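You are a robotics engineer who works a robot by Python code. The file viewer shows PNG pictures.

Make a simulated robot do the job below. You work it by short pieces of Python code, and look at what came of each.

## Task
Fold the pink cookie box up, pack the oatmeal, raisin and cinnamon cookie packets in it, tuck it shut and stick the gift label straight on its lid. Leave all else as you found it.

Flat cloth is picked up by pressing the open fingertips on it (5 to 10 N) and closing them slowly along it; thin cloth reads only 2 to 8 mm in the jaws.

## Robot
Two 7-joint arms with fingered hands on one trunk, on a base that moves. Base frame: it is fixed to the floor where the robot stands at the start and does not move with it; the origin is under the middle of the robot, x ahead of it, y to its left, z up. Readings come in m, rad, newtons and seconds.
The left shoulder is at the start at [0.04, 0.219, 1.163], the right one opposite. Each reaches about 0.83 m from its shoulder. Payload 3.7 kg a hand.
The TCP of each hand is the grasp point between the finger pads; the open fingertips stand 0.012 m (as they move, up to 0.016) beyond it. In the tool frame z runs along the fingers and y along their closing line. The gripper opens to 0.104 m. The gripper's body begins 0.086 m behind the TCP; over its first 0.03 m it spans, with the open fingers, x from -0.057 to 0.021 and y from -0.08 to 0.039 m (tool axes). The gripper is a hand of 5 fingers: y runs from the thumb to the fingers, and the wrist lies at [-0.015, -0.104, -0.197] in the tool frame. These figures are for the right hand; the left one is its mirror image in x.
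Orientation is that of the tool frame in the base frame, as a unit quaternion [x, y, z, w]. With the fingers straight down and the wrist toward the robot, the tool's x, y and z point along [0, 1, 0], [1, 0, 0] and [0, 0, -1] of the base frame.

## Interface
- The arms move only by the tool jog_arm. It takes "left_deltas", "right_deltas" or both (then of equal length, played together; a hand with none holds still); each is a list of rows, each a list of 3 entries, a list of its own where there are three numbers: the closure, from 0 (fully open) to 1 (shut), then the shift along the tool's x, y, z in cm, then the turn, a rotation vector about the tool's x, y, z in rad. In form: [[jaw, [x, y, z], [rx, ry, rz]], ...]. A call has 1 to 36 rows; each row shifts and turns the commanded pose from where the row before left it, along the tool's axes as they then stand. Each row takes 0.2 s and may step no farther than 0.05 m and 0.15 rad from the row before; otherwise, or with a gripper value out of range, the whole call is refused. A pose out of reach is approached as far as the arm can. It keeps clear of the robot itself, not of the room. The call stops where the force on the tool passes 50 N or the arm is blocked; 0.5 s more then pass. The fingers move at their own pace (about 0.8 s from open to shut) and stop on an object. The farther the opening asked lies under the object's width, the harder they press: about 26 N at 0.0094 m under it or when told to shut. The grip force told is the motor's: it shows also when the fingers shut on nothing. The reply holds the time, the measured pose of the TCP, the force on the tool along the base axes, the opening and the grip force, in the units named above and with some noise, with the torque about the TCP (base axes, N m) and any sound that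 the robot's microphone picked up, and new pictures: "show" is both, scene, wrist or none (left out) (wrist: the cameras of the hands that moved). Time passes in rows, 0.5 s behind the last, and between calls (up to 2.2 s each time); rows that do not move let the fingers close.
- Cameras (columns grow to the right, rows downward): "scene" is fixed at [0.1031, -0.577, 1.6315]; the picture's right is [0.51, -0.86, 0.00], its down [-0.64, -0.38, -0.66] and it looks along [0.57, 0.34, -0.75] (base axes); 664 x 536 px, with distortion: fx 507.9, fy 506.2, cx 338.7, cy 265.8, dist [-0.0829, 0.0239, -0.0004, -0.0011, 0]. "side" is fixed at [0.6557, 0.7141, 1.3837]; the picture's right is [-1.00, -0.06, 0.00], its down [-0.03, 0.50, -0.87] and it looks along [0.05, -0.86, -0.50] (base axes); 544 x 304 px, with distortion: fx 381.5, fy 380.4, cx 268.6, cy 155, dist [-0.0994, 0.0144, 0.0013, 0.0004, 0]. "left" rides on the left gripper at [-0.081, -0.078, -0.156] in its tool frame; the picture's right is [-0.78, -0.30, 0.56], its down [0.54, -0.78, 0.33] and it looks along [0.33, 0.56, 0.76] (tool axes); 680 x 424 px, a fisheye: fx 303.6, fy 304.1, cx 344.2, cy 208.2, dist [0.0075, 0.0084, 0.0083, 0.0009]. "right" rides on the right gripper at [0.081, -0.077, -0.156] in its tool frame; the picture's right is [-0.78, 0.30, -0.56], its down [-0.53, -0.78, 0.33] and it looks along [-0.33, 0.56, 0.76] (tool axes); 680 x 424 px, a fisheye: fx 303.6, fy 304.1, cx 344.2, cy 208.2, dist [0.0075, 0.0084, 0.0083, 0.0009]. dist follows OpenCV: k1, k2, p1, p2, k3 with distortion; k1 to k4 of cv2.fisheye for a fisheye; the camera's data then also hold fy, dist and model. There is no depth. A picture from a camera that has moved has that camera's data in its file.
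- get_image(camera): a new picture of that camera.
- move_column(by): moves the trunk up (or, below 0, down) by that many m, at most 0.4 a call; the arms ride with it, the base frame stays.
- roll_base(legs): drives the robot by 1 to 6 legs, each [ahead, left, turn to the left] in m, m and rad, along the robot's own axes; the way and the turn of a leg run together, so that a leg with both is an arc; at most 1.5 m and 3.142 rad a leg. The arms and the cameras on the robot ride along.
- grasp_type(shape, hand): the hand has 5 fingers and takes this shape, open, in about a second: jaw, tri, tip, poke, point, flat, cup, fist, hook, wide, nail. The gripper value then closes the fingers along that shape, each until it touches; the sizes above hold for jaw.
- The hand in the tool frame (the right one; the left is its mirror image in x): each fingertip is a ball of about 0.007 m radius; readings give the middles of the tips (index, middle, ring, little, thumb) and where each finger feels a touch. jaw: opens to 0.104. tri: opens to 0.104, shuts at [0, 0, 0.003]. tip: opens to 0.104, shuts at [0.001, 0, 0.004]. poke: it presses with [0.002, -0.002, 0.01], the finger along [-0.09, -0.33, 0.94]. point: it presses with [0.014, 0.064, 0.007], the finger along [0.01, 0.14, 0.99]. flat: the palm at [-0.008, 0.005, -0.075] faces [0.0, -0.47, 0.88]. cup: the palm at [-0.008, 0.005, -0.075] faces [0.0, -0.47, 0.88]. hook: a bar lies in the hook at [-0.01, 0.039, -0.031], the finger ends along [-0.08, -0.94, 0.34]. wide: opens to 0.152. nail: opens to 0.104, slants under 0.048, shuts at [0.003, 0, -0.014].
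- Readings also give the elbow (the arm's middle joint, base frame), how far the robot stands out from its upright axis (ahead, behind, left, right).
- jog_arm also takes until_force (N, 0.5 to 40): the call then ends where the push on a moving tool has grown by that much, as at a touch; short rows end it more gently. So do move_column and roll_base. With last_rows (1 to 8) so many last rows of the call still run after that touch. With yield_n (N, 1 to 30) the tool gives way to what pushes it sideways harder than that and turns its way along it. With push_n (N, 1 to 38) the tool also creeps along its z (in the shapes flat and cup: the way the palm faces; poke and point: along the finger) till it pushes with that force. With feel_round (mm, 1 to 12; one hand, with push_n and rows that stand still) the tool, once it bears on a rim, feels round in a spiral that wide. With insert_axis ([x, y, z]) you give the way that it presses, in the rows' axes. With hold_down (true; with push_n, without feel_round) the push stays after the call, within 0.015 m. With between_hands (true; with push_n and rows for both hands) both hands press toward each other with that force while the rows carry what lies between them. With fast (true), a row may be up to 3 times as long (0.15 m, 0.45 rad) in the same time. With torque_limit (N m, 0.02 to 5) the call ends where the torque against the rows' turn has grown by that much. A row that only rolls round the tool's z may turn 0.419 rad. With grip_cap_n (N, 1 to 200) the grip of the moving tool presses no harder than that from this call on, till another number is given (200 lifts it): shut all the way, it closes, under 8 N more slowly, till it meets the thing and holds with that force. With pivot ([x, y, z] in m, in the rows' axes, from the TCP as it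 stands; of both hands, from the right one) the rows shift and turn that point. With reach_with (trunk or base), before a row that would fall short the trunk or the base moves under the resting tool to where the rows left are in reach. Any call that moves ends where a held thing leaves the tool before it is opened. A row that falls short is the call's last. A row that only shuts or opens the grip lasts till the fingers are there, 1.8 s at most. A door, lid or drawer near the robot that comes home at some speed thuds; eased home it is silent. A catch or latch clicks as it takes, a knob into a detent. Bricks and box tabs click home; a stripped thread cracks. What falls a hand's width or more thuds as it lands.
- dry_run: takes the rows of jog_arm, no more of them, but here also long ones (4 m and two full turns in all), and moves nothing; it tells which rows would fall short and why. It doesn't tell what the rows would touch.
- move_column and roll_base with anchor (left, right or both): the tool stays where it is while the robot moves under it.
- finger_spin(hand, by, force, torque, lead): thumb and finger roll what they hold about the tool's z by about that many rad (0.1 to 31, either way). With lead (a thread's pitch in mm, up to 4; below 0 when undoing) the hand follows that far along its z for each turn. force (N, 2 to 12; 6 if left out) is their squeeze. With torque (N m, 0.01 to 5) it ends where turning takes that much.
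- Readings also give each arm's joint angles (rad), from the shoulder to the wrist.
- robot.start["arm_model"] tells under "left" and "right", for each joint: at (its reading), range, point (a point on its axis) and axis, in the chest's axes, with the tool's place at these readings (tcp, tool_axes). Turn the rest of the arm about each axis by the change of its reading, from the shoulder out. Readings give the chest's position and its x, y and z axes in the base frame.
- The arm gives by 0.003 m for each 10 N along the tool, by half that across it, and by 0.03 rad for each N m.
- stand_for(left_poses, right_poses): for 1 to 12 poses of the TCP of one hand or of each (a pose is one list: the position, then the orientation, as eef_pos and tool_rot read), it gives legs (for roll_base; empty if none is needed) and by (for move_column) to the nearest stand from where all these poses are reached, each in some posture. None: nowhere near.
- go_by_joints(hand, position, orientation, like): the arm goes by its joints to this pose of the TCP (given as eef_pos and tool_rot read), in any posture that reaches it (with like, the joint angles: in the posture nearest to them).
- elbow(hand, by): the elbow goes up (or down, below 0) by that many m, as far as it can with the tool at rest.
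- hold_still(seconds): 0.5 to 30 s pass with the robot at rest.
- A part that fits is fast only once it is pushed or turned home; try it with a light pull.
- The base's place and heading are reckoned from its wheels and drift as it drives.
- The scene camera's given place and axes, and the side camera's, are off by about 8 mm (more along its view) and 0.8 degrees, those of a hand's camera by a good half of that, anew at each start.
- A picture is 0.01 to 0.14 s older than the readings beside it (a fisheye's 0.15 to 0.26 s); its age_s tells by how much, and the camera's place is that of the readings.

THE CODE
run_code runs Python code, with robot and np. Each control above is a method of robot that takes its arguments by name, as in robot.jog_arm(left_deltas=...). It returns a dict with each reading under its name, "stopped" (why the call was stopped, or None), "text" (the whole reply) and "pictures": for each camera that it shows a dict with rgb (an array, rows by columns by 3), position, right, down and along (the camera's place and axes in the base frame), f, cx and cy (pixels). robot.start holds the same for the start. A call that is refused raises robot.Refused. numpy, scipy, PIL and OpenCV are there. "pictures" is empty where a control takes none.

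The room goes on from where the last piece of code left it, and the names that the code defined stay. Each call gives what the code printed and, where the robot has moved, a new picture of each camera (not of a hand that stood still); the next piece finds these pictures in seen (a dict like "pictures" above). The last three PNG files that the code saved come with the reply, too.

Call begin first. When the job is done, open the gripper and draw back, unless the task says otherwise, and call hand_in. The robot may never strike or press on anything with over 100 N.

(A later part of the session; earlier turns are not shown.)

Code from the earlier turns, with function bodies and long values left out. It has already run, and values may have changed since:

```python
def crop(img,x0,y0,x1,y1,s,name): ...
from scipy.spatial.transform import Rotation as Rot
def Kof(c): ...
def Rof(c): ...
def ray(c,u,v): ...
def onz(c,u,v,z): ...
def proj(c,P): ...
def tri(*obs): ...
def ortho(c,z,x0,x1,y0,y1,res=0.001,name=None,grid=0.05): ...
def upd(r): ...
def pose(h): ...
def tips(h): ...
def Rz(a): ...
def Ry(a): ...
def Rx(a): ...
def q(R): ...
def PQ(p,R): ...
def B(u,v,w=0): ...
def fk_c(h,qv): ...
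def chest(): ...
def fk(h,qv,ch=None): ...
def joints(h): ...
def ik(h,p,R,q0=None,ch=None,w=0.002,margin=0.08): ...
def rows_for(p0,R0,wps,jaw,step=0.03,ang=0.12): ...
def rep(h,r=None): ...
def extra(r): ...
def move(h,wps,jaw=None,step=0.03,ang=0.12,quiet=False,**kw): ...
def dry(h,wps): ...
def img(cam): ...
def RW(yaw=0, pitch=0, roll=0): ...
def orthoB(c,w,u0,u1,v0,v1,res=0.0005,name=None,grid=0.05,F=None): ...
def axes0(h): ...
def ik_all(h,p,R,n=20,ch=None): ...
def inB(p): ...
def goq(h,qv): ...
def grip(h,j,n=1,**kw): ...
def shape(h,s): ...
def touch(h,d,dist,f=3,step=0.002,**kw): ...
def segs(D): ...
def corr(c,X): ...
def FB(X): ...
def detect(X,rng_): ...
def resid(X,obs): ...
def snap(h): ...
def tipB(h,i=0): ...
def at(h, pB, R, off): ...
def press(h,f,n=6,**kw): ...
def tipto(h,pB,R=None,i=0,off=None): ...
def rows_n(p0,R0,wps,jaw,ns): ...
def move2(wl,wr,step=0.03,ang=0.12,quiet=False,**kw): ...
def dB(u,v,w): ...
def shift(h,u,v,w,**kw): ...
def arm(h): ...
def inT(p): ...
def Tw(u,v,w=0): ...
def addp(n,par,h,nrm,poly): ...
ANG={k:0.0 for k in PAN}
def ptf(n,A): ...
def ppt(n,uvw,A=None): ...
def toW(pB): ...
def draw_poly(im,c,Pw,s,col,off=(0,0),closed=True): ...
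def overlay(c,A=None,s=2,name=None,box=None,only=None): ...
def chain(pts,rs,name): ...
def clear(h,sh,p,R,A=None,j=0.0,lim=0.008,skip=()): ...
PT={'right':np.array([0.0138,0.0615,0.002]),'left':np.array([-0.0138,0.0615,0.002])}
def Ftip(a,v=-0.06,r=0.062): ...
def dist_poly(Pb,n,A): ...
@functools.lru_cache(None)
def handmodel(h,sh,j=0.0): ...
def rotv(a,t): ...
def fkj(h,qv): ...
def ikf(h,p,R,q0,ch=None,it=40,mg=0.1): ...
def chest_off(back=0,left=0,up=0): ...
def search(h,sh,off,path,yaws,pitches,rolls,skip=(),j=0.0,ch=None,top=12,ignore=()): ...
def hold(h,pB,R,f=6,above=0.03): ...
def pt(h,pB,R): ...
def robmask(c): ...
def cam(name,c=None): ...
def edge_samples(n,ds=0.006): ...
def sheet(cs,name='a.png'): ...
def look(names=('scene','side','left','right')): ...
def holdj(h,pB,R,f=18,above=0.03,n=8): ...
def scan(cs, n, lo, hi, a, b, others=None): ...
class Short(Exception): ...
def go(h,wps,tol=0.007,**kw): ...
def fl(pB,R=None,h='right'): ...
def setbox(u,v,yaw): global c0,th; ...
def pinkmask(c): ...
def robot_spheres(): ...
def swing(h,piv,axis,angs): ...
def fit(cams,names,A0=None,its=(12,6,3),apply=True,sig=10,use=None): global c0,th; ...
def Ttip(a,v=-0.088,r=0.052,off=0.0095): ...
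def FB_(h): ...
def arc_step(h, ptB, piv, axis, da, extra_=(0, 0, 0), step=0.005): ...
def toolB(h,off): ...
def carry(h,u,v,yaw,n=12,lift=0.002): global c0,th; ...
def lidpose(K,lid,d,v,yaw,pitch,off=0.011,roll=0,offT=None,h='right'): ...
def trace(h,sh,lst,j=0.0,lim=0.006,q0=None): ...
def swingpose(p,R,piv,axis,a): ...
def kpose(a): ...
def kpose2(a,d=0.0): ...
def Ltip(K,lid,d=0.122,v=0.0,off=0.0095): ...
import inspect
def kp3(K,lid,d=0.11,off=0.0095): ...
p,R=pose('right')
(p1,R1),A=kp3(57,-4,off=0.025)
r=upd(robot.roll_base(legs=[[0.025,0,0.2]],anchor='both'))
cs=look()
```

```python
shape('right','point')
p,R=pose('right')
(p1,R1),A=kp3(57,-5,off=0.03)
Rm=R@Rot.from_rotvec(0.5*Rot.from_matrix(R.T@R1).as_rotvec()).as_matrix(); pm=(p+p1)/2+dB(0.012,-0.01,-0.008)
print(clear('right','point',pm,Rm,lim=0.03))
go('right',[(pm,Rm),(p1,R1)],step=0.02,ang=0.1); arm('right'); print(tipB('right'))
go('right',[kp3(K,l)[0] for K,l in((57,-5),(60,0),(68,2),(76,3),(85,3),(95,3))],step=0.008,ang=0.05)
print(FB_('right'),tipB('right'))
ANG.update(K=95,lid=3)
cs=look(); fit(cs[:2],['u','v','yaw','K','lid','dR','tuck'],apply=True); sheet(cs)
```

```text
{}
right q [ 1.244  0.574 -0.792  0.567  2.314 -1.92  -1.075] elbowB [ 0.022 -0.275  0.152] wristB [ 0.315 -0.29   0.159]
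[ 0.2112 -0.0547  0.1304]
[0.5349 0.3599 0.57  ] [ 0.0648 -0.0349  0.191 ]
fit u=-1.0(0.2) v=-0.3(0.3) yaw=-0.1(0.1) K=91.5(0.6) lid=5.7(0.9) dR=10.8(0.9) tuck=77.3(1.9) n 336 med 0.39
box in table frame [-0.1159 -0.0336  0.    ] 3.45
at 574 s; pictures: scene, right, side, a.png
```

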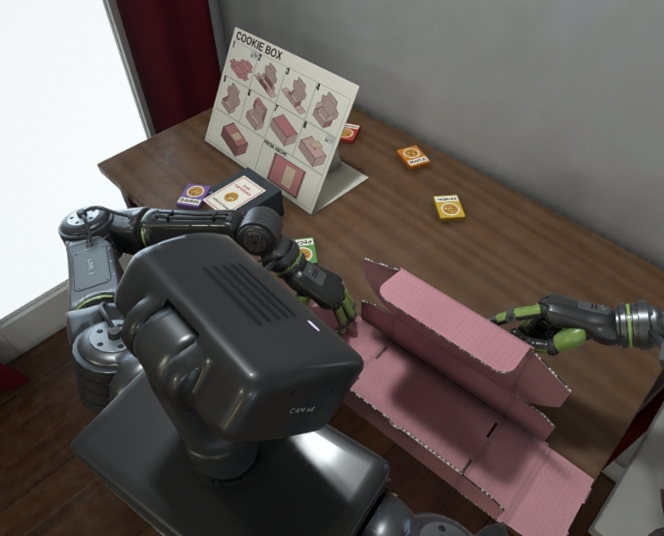

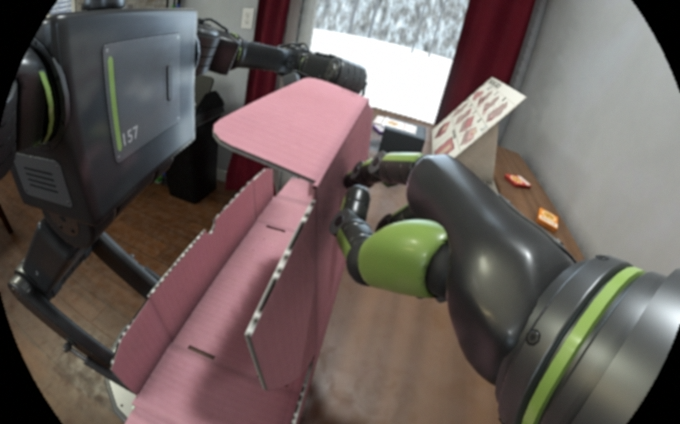

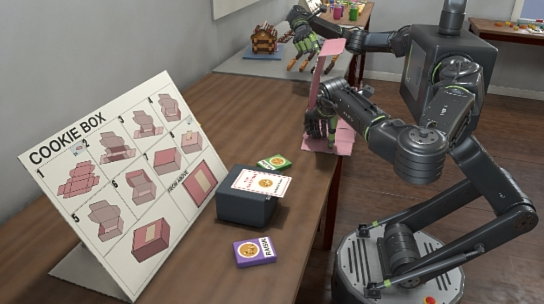

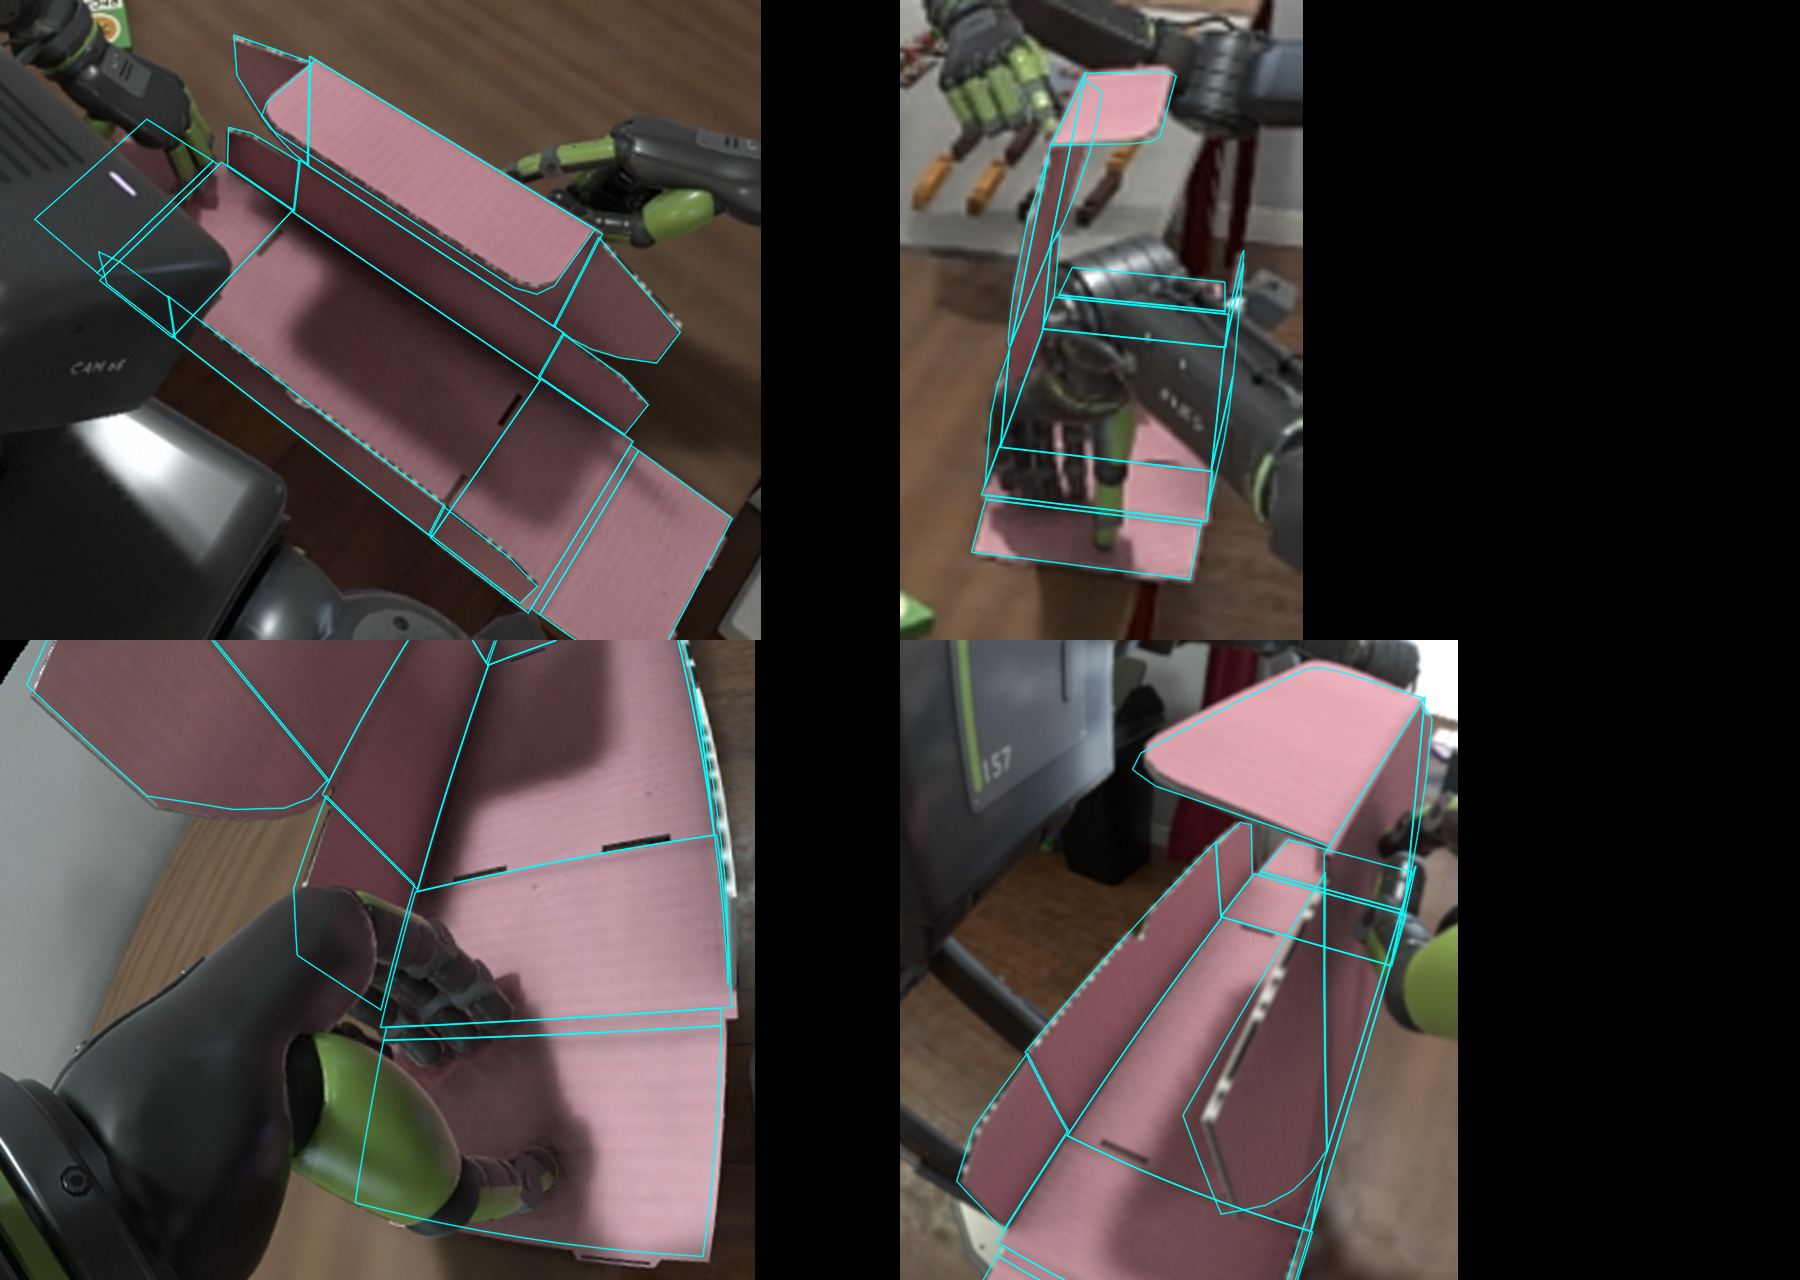

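```python
for K in (105,118,124):
    pl,Rl=pose('left'); print(K,clear('left','jaw',pl,Rl,{**ANG,'K':K,'lid':6},j=0.55,lim=0.015))
go('right',[kp3(K,l)[0] for K,l in((100,5),(106,6),(112,6),(118,6))],step=0.008,ang=0.05)
print(FB_('right'),tipB('right'))
ANG.update(K=118,lid=6)
cs=look(); fit(cs[:2],['u','v','yaw','K','lid','dR','tuck'],apply=True); sheet(cs,'b.png')
go('right',[kp3(K,l)[0] for K,l in((110,4),(100,2),(90,-2),(82,-5),(76,-8))],step=0.012,ang=0.06)
ANG.update(K=84,lid=-4)
cs=look(); fit(cs[:2],['u','v','yaw','K','lid','dR','tuck'],apply=True); sheet(cs)
```

```text
105 {'eKL': ('r0', 14), 'oL': ('m2', 3), 'sL': ('m2', 1), 'iL': ('m2', 1), 'table': ('m2', 2)}
118 {'eKL': ('r0', 7), 'oL': ('m2', 3), 'sL': ('m2', 1), 'iL': ('m2', 1), 'table': ('m2', 2)}
124 {'eKL': ('m0', 3), 'oL': ('m2', 3), 'sL': ('m2', 1), 'iL': ('m2', 1), 'table': ('m2', 2)}
[0.5682 0.2858 0.62  ] [-0.0136 -0.0204  0.1677]
fit u=-0.0(0.2) v=0.1(0.4) yaw=-0.1(0.1) K=115.7(0.2) lid=5.5(0.5) dR=5.5(1.7) tuck=65.8(2.0) n 406 med 0.37
box in table frame [-0.1159 -0.0335  0.    ] 3.36
fit u=0.0(0.3) v=0.4(0.3) yaw=0.0(0.1) K=82.8(0.5) lid=-1.7(0.7) dR=8.4(1.0) tuck=63.6(2.1) n 352 med 0.38
box in table frame [-0.1159 -0.0332  0.    ] 3.41
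at 583 s; pictures: scene, right, side, b.png, a.png
```

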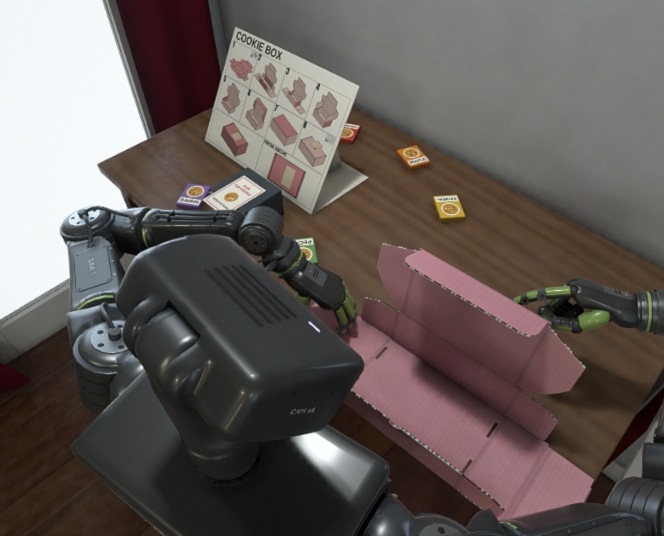

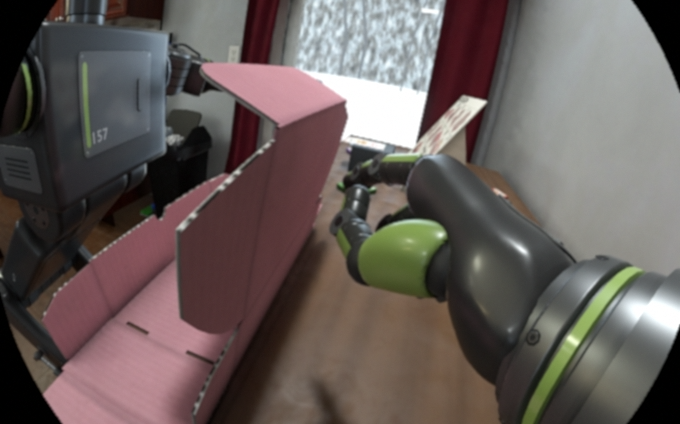

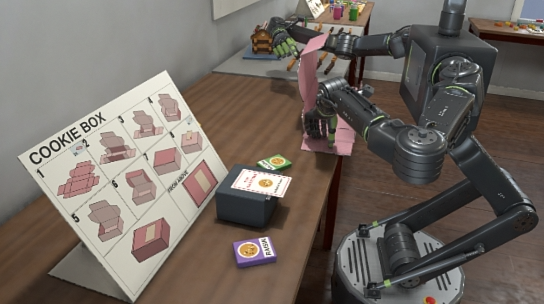

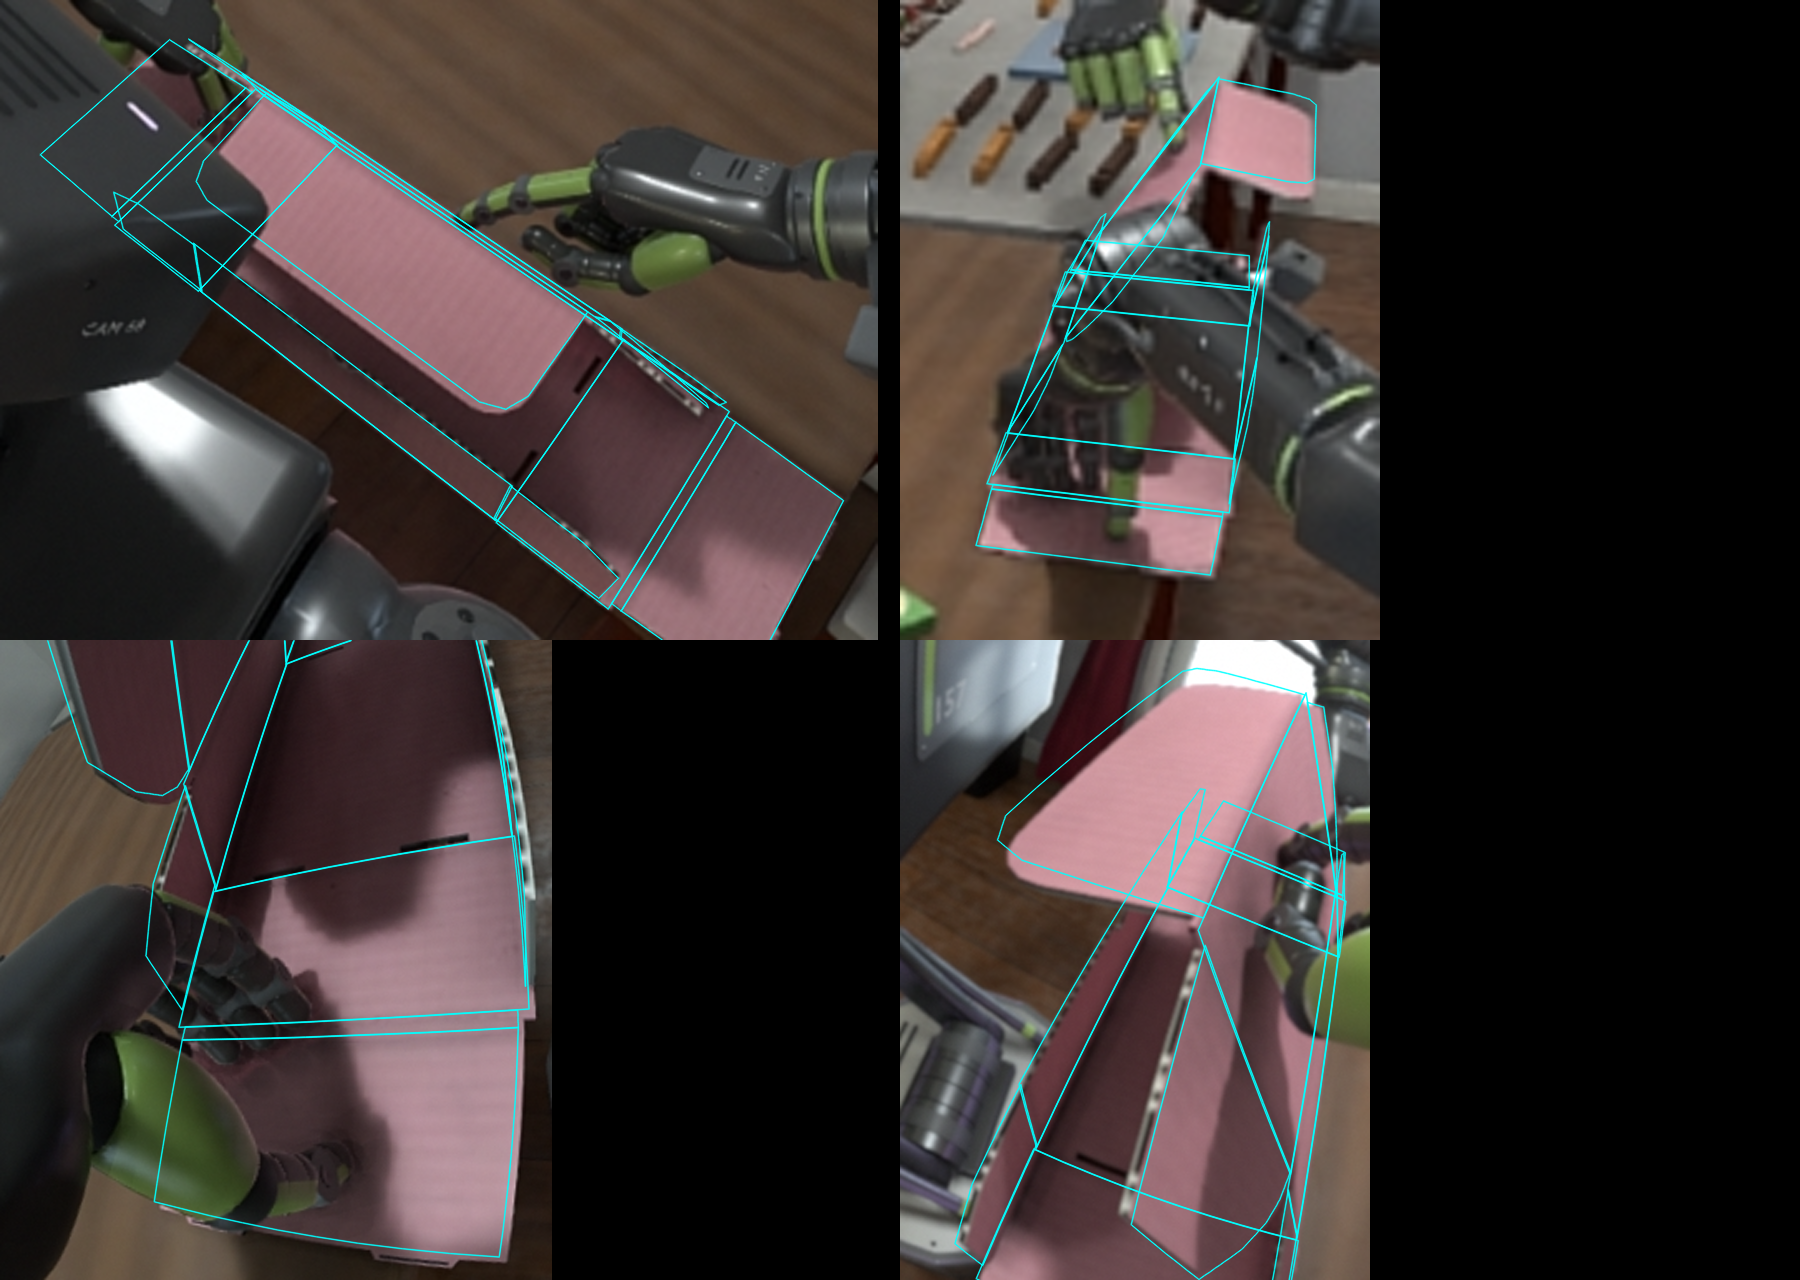

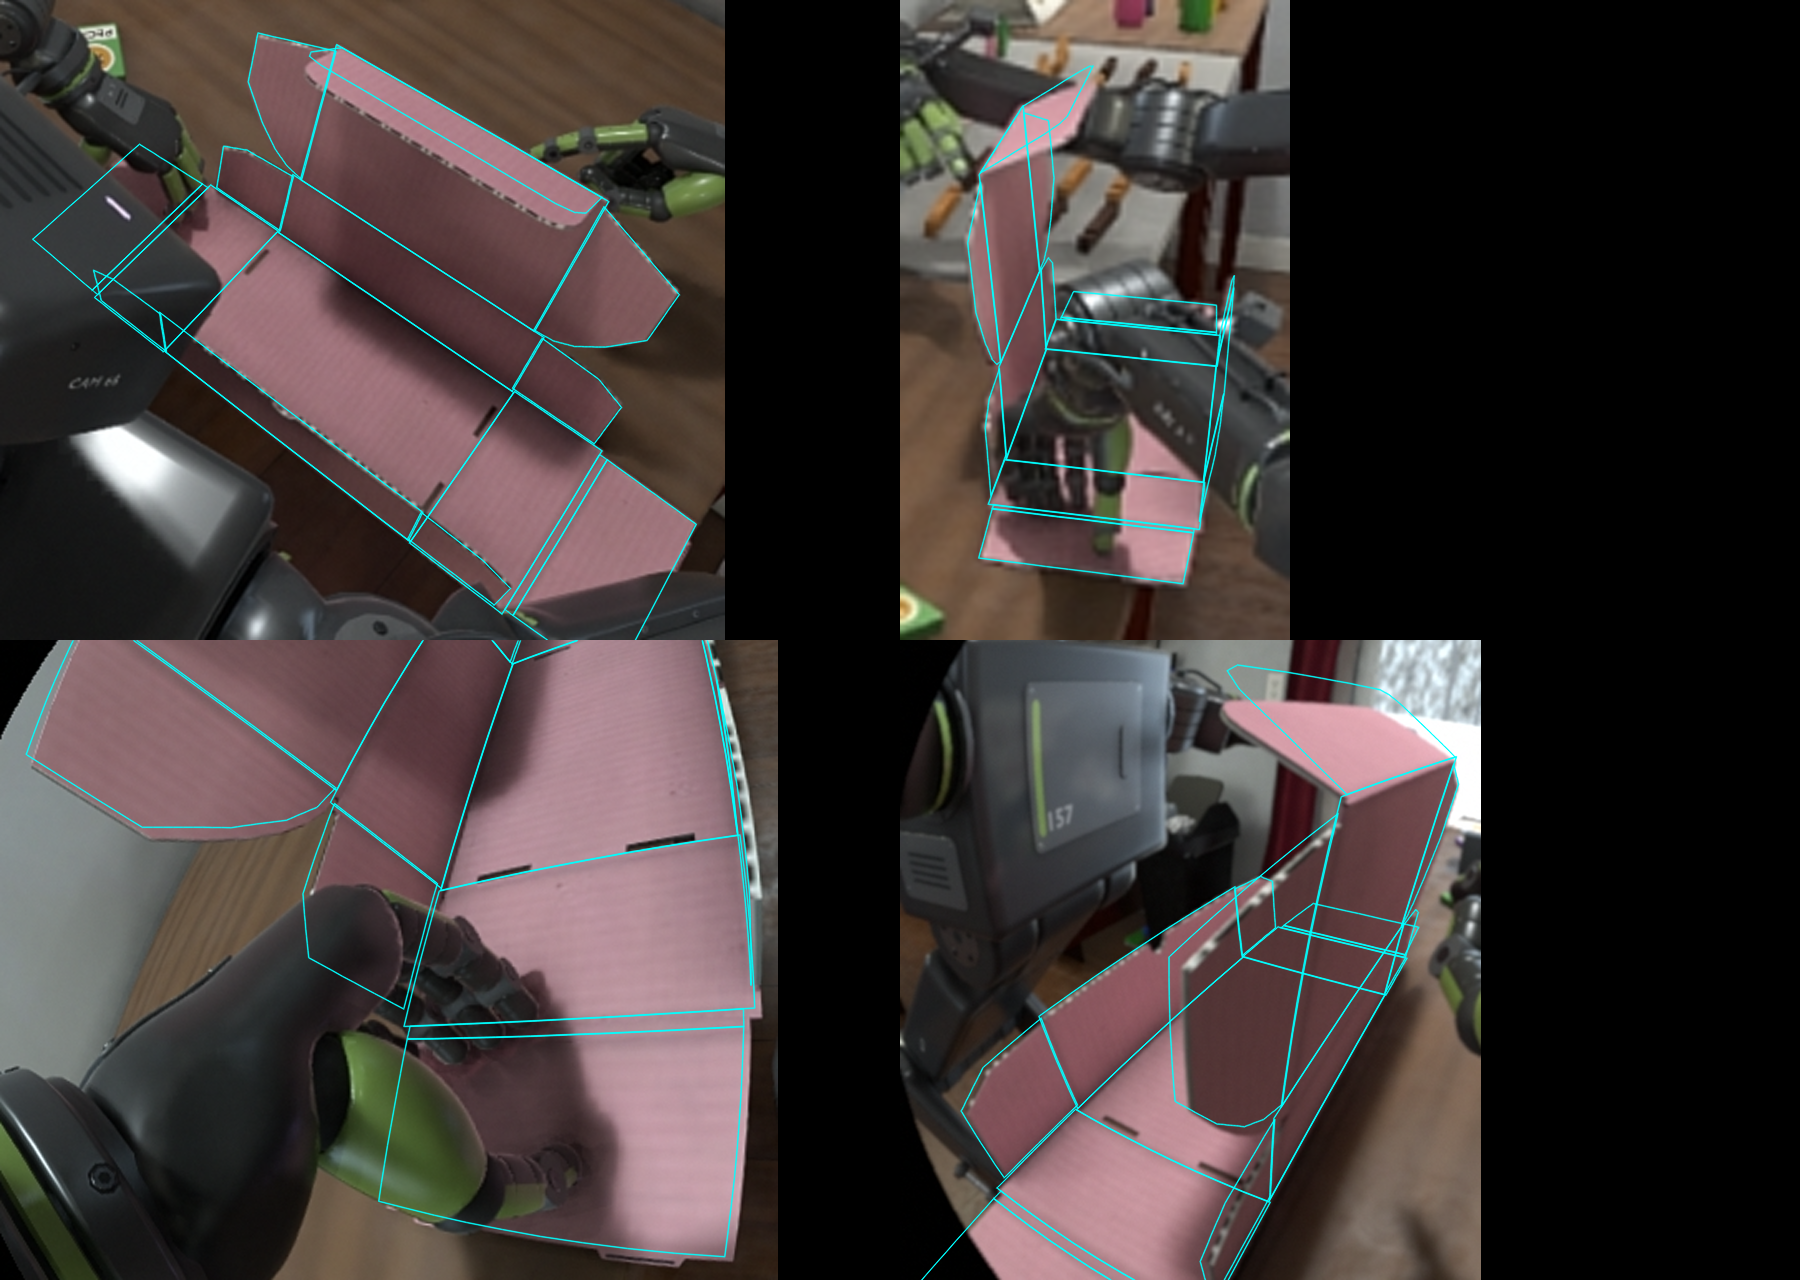

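```python
ANG['tuck']=75
go('right',[kp3(K,l)[0] for K,l in((84,-2),(95,3),(106,6),(116,6))],step=0.012,ang=0.06)
go('right',[kp3(K,l)[0] for K,l in((120,6),(125,6))],step=0.005,ang=0.05)
ANG.update(K=122.5,lid=5.5)
cs=look(); fit(cs[:2],['K','lid'],apply=True); sheet(cs,'b.png')
go('right',[kp3(K,l)[0] for K,l in((115,4),(105,2),(95,-2),(86,-5),(80,-8))],step=0.012,ang=0.06)
ANG.update(K=89,lid=-2)
cs=look(); fit(cs[:2],['u','v','yaw','K','lid','dR'],apply=True); sheet(cs)
scan(cs,'F',78,95,(-.153,-.11),(-.153,.11))
```

```text
fit K=128.9(2.6) lid=-4.7(4.0) n 339 med 0.46
box in table frame [-0.1159 -0.0332  0.    ] 3.41
fit u=-0.0(0.2) v=0.0(0.4) yaw=-0.1(0.1) K=92.5(0.5) lid=-0.0(0.8) dR=8.9(0.8) n 349 med 0.34
box in table frame [-0.116  -0.0331  0.    ] 3.34
scan F [('scene', 85.5, 10.8, 0.6), ('side', 78.0, 0.0, 0.0), ('left', 86.0, 2.3, 0.1), ('right', 86.5, 4.7, 3.6)]
at 593 s; pictures: scene, right, side, b.png, a.png
```

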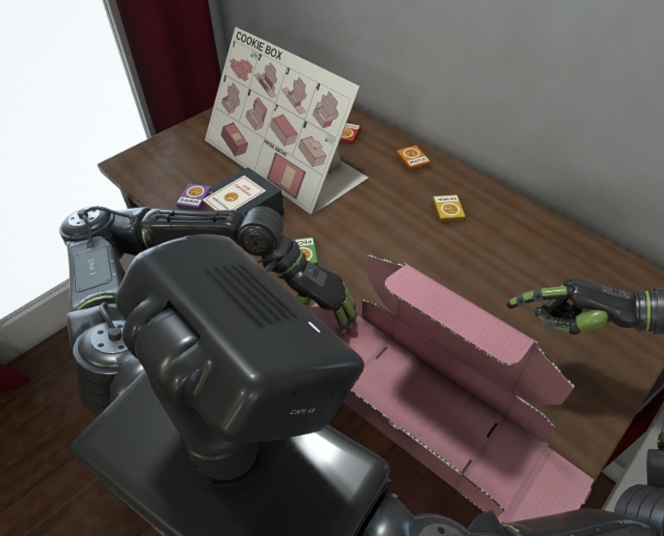

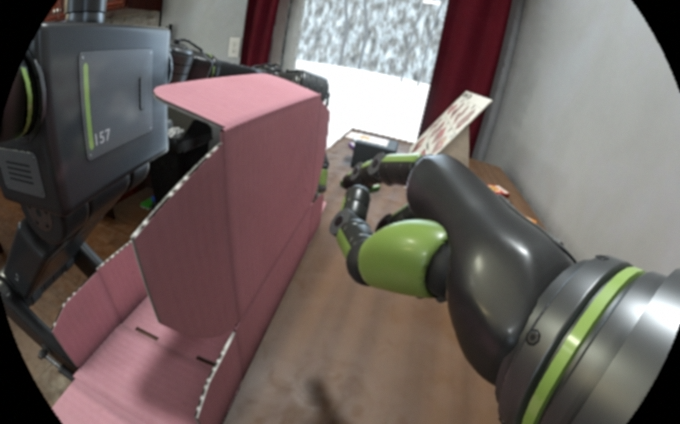

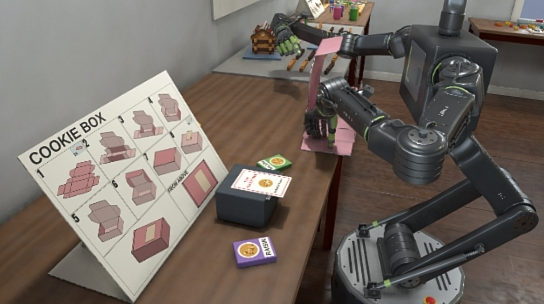

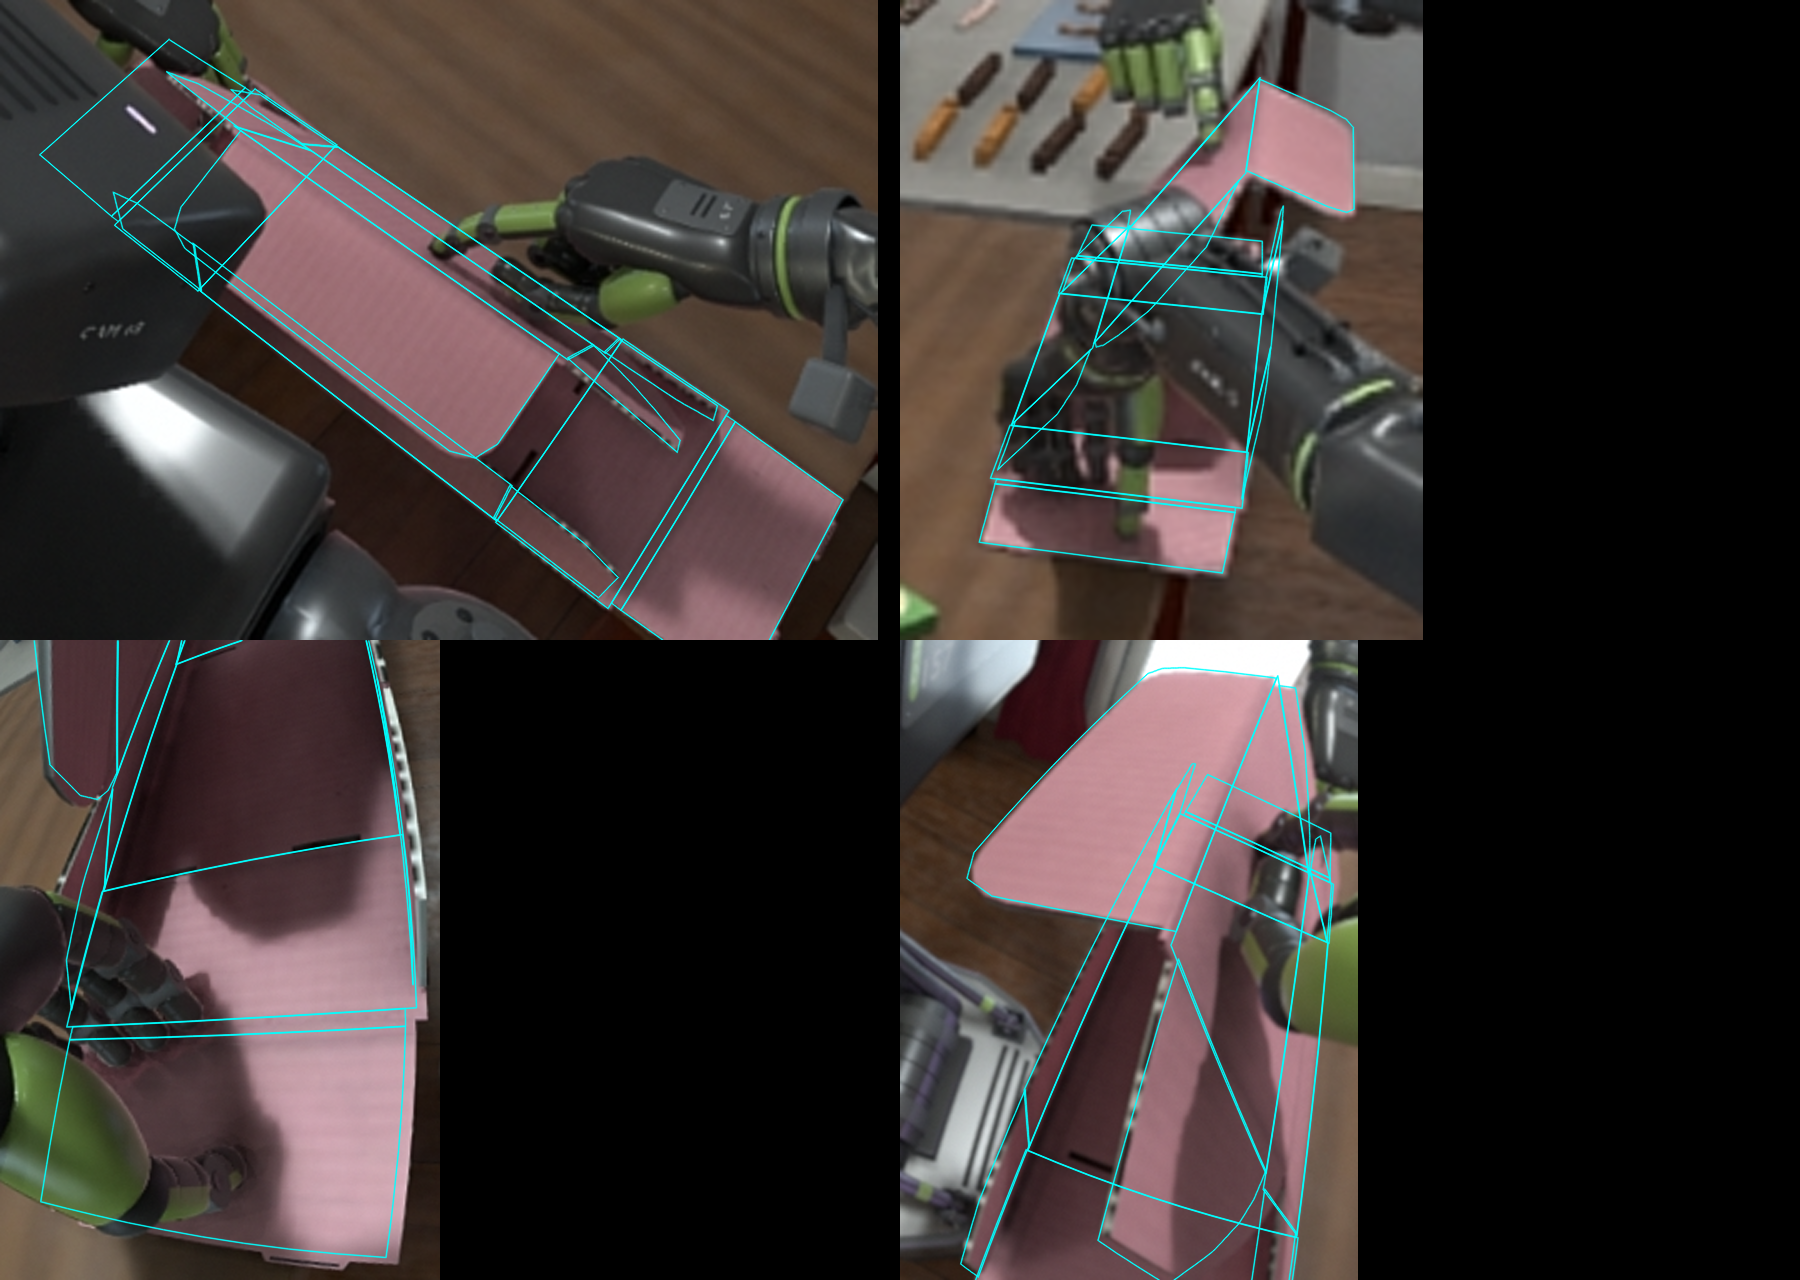

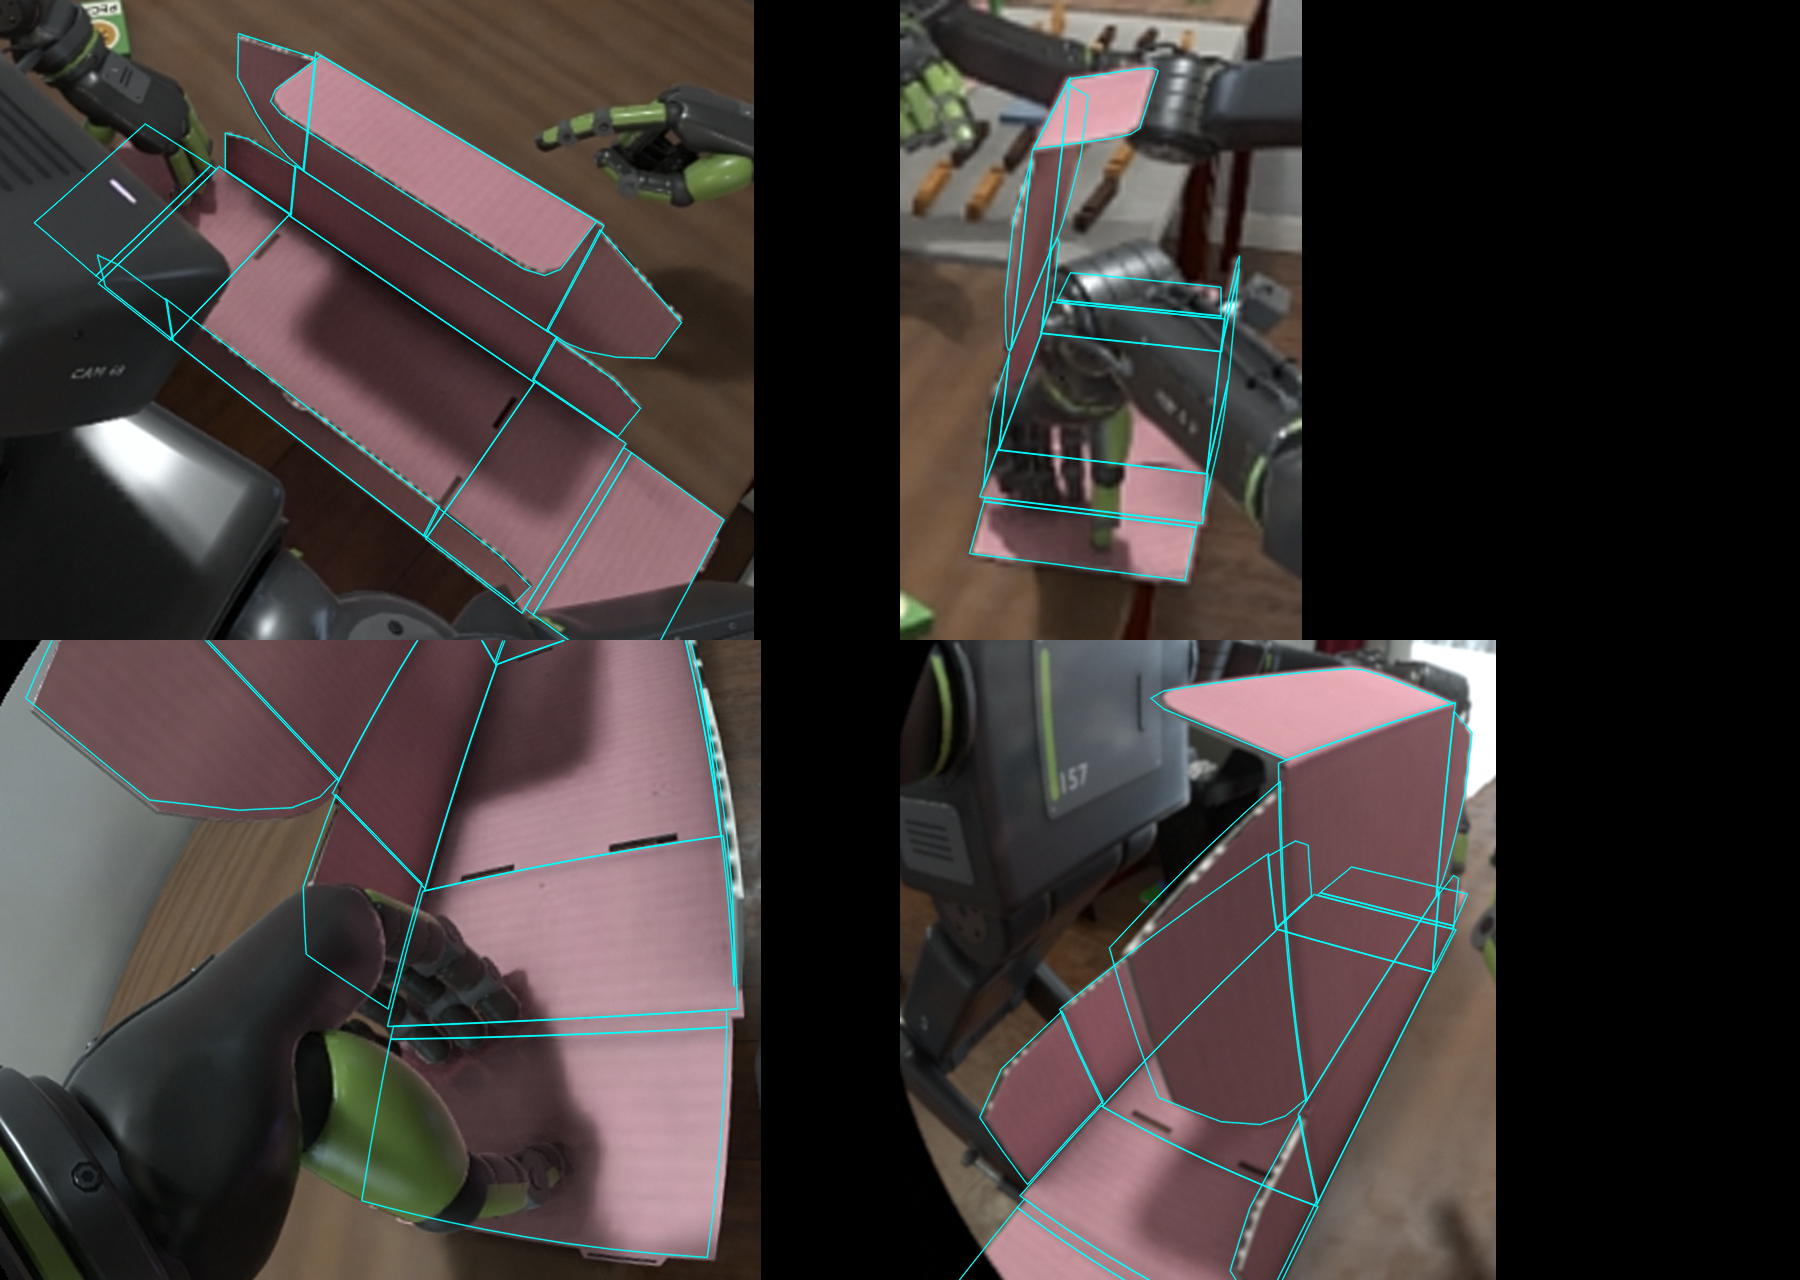

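```python
def Etip(n,a,r=0.058,hg=0.03,off=0.009):
    su=1 if n[1]=='K' else -1; sv=1 if n[2]=='L' else -1; A={**ANG,n:a}
    return ppt(n,(su*(0.077+hg),sv*(0.117+r),-off),A),A
ANG.update(K=91.5,lid=0.5,F=85.5)
path=[Etip('eKR',a) for a in (0,20,45,70,90,110,125)]
print([p.round(3) for p,A in path])
search('right','point',PT['right'],path,[60,75,90,105],[5,15,25,35],[-20,0,20],skip=('i2',),top=10)
```

```text
[array([ 0.085, -0.175,  0.03 ]), array([ 0.065, -0.175,  0.03 ]), array([ 0.042, -0.164,  0.029]), array([ 0.025, -0.145,  0.029]), array([ 0.018, -0.126,  0.028]), array([ 0.019, -0.106,  0.028]), array([ 0.024, -0.091,  0.029])]
4 K:r0 (90, 25, 20) [ 0.61  1.28 -0.77  1.73  2.45 -1.35 -1.22]
3 eKR:i1 (75, 15, 20) [ 0.59  1.51 -0.8   1.99  2.41 -1.04 -0.99]
2 eKR:i1 (60, 5, 20) [ 0.62  1.67 -0.82  2.21  2.21 -0.84 -0.56]
2 eKR:i1 (75, 25, 20) [ 0.4   1.52 -0.74  1.94  2.64 -0.99 -1.3 ]
2 K:r0 (105, 35, 0) [ 0.49  1.25 -0.67  1.7   2.54 -1.34 -1.62]
1 eKR:i1 (60, 15, 20) [ 0.47  1.75 -0.85  2.19  2.57 -0.66 -1.03]
1 eKR:i1 (90, 25, 0) [ 0.44  1.55 -0.74  1.99  2.59 -0.93 -1.54]
1 eKR:i1 (90, 35, 0) [-0.15  1.41 -0.17  1.91  2.66 -1.01 -1.67]
0 table:l1 (90, 35, 20) [ 0.49  1.23 -0.71  1.66  2.57 -1.37 -1.39]
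-1 eKR:i1 (60, 25, 20) [ 1.56  1.72 -1.97  2.14  2.63 -0.7  -1.24]
at 593 s; pictures: none, as the robot has not moved
```

```python
def ek(a,off=0.009,h='right'):
    s=1 if h=='right' else -1
    R=RW(s*np.interp(a,[0,45,125],[105,90,68]),np.interp(a,[0,125],[28,25]),s*np.interp(a,[0,125],[10,15]))
    pB,A=Etip('eKR' if s>0 else 'eKL',a,off=off); return pt(h,pB,R),A
trace('right','point',[ek(0,0.03)]+[ek(a) for a in (0,20,45,70,90,110,125,132)],lim=0.015)
def pathcheck(h,sh,wps,j=0.0,A=None,n=6,lim=0.012,start=None):
    p,R=start or pose(h); qq=joints(h)
    for k,w in enumerate(wps):
        p1,R1=w[0],(R if w[1] is None else w[1]); worst={}; em=0
        for s in np.linspace(0,1,n+1)[1:]:
            RR=R@Rot.from_rotvec(s*Rot.from_matrix(R.T@R1).as_rotvec()).as_matrix(); pp=p+(p1-p)*s
            for a,b in clear(h,sh,pp,RR,A,j,lim=lim).items():
                if a not in worst or b[1]<worst[a][1]: worst[a]=b
            qq,e=ikf(h,pp,RR,qq); em=max(em,e)
        print(' seg',k,worst,'ik',round(em,4),qq.round(2)); p,R=p1,R1
wps=[pt('right',(0.16,-0.14,0.10),RW(100,28,20)),ek(0,0.03)[0]]
pathcheck('right','point',wps)
```

```text
{} {} [ 0.91  0.97 -0.76  1.03  2.27 -1.91 -1.54] 0.0 elbT [-0.16 -0.42  0.12] wrT [ 0.13 -0.41  0.12]
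{} {'eKR': ('i2', 0)} [ 0.83  1.04 -0.74  1.16  2.32 -1.85 -1.52] 0.0 elbT [-0.18 -0.44  0.12] wrT [ 0.11 -0.41  0.12]
{'eKR': 20} {'eKR': ('i2', 0)} [ 0.67  1.2  -0.69  1.36  2.42 -1.68 -1.48] 0.0 elbT [-0.22 -0.47  0.14] wrT [ 0.07 -0.42  0.12]
{'eKR': 45} {'eKR': ('i2', 0)} [ 0.46  1.4  -0.65  1.59  2.56 -1.42 -1.49] 0.0 elbT [-0.26 -0.5   0.18] wrT [ 0.02 -0.42  0.12]
{'eKR': 70} {'eKR': ('i2', 0)} [ 0.33  1.57 -0.67  1.79  2.71 -1.17 -1.54] 0.0 elbT [-0.28 -0.51  0.22] wrT [-0.02 -0.41  0.12]
{'eKR': 90} {'eKR': ('i2', 0)} [ 0.54  1.64 -0.95  1.92  2.76 -1.   -1.54] 0.0 elbT [-0.3  -0.51  0.24] wrT [-0.05 -0.4   0.12]
{'eKR': 110} {'eKR': ('i2', 1)} [ 0.68  1.67 -1.1   2.03  2.76 -0.84 -1.48] 0.0 elbT [-0.3  -0.51  0.25] wrT [-0.07 -0.38  0.13]
{'eKR': 125} {'eKR': ('i2', 1)} [ 0.67  1.68 -1.11  2.1   2.76 -0.73 -1.43] 0.0 elbT [-0.31 -0.51  0.25] wrT [-0.09 -0.36  0.13]
{'eKR': 132} {'eKR': ('i2', 1)} [ 0.67  1.66 -1.1   2.1   2.73 -0.72 -1.39] 0.0 elbT [-0.3  -0.51  0.24] wrT [-0.08 -0.36  0.13]
 seg 0 {} ik 0.0031 [ 1.52  0.83 -1.69  0.72  2.76 -1.91 -1.54]
 seg 1 {} ik 0.0003 [ 1.4   1.07 -1.69  1.03  2.71 -1.73 -1.78]
at 593 s; pictures: none, as the robot has not moved
```

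```python
def ek(a,off=0.009,h='right'):
    s=1 if h=='right' else -1
    R=RW(s*np.interp(a,[0,45,125],[100,88,70]),np.interp(a,[0,125],[22,20]),s*np.interp(a,[0,125],[18,18]))
    pB,A=Etip('eKR' if s>0 else 'eKL',a,off=off); return pt(h,pB,R),A
trace('right','point',[ek(0,0.03)]+[ek(a) for a in (0,45,90,125,132)],lim=0.012)
wps=[pt('right',(0.15,-0.13,0.11),RW(92,24,25)),ek(0,0.03)[0]]
pathcheck('right','point',wps)
r=dry('right',wps+[ek(a)[0] for a in (0,20,45,70,90,110,125)])
if 'would fall short' not in r['text']:
    go('right',wps,step=0.02,ang=0.1); print(tipB('right'))
    go('right',[ek(a)[0] for a in (0,10,20,30,45,60,75,90)],step=0.006,ang=0.05); print(FB_('right'),tipB('right'))
    ANG['eKR']=90; cs=look(); sheet(cs)
```

```text
{} {} [ 0.98  0.98 -0.84  1.05  2.24 -1.91 -1.4 ] 0.0 elbT [-0.15 -0.42  0.14] wrT [ 0.14 -0.4   0.14]
{} {'eKR': ('i2', 0)} [ 0.91  1.06 -0.82  1.18  2.29 -1.86 -1.37] 0.0 elbT [-0.17 -0.44  0.14] wrT [ 0.12 -0.4   0.14]
{'eKR': 45} {'eKR': ('i2', 0)} [ 0.61  1.37 -0.75  1.59  2.47 -1.48 -1.32] 0.0 elbT [-0.25 -0.49  0.18] wrT [ 0.03 -0.41  0.14]
{'eKR': 90} {'eKR': ('i2', 0)} [ 0.45  1.59 -0.77  1.9   2.62 -1.09 -1.32] 0.0 elbT [-0.29 -0.51  0.23] wrT [-0.04 -0.39  0.14]
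{'eKR': 125} {'eKR': ('i2', 1)} [ 0.43  1.64 -0.79  2.06  2.61 -0.83 -1.21] 0.0 elbT [-0.29 -0.51  0.24] wrT [-0.06 -0.36  0.14]
{'eKR': 132} {'eKR': ('i2', 1), 'dR': ('palm0', 9)} [ 0.44  1.61 -0.77  2.06  2.57 -0.83 -1.16] 0.0 elbT [-0.29 -0.51  0.23] wrT [-0.06 -0.35  0.14]
 seg 0 {} ik 0.0002 [ 1.21  0.88 -0.94  0.94  2.34 -1.91 -1.13]
 seg 1 {} ik 0.0 [ 1.03  1.01 -0.95  1.05  2.29 -1.88 -1.42]
every row is in reach
right fingertips at the last pose, as now bent (base frame): [[0.502, -0.591, 0.876], [0.495, -0.681, 0.896], [0.509, -0.691, 0.895], [0.519, -0.699, 0.895], [0.486, -0.627, 0.89]]
[ 0.1085 -0.172   0.0321]
[ 0.0743 -0.8505 -0.39  ] [ 0.0147 -0.1285  0.0307]
at 602 s; pictures: scene, right, side, a.png
```

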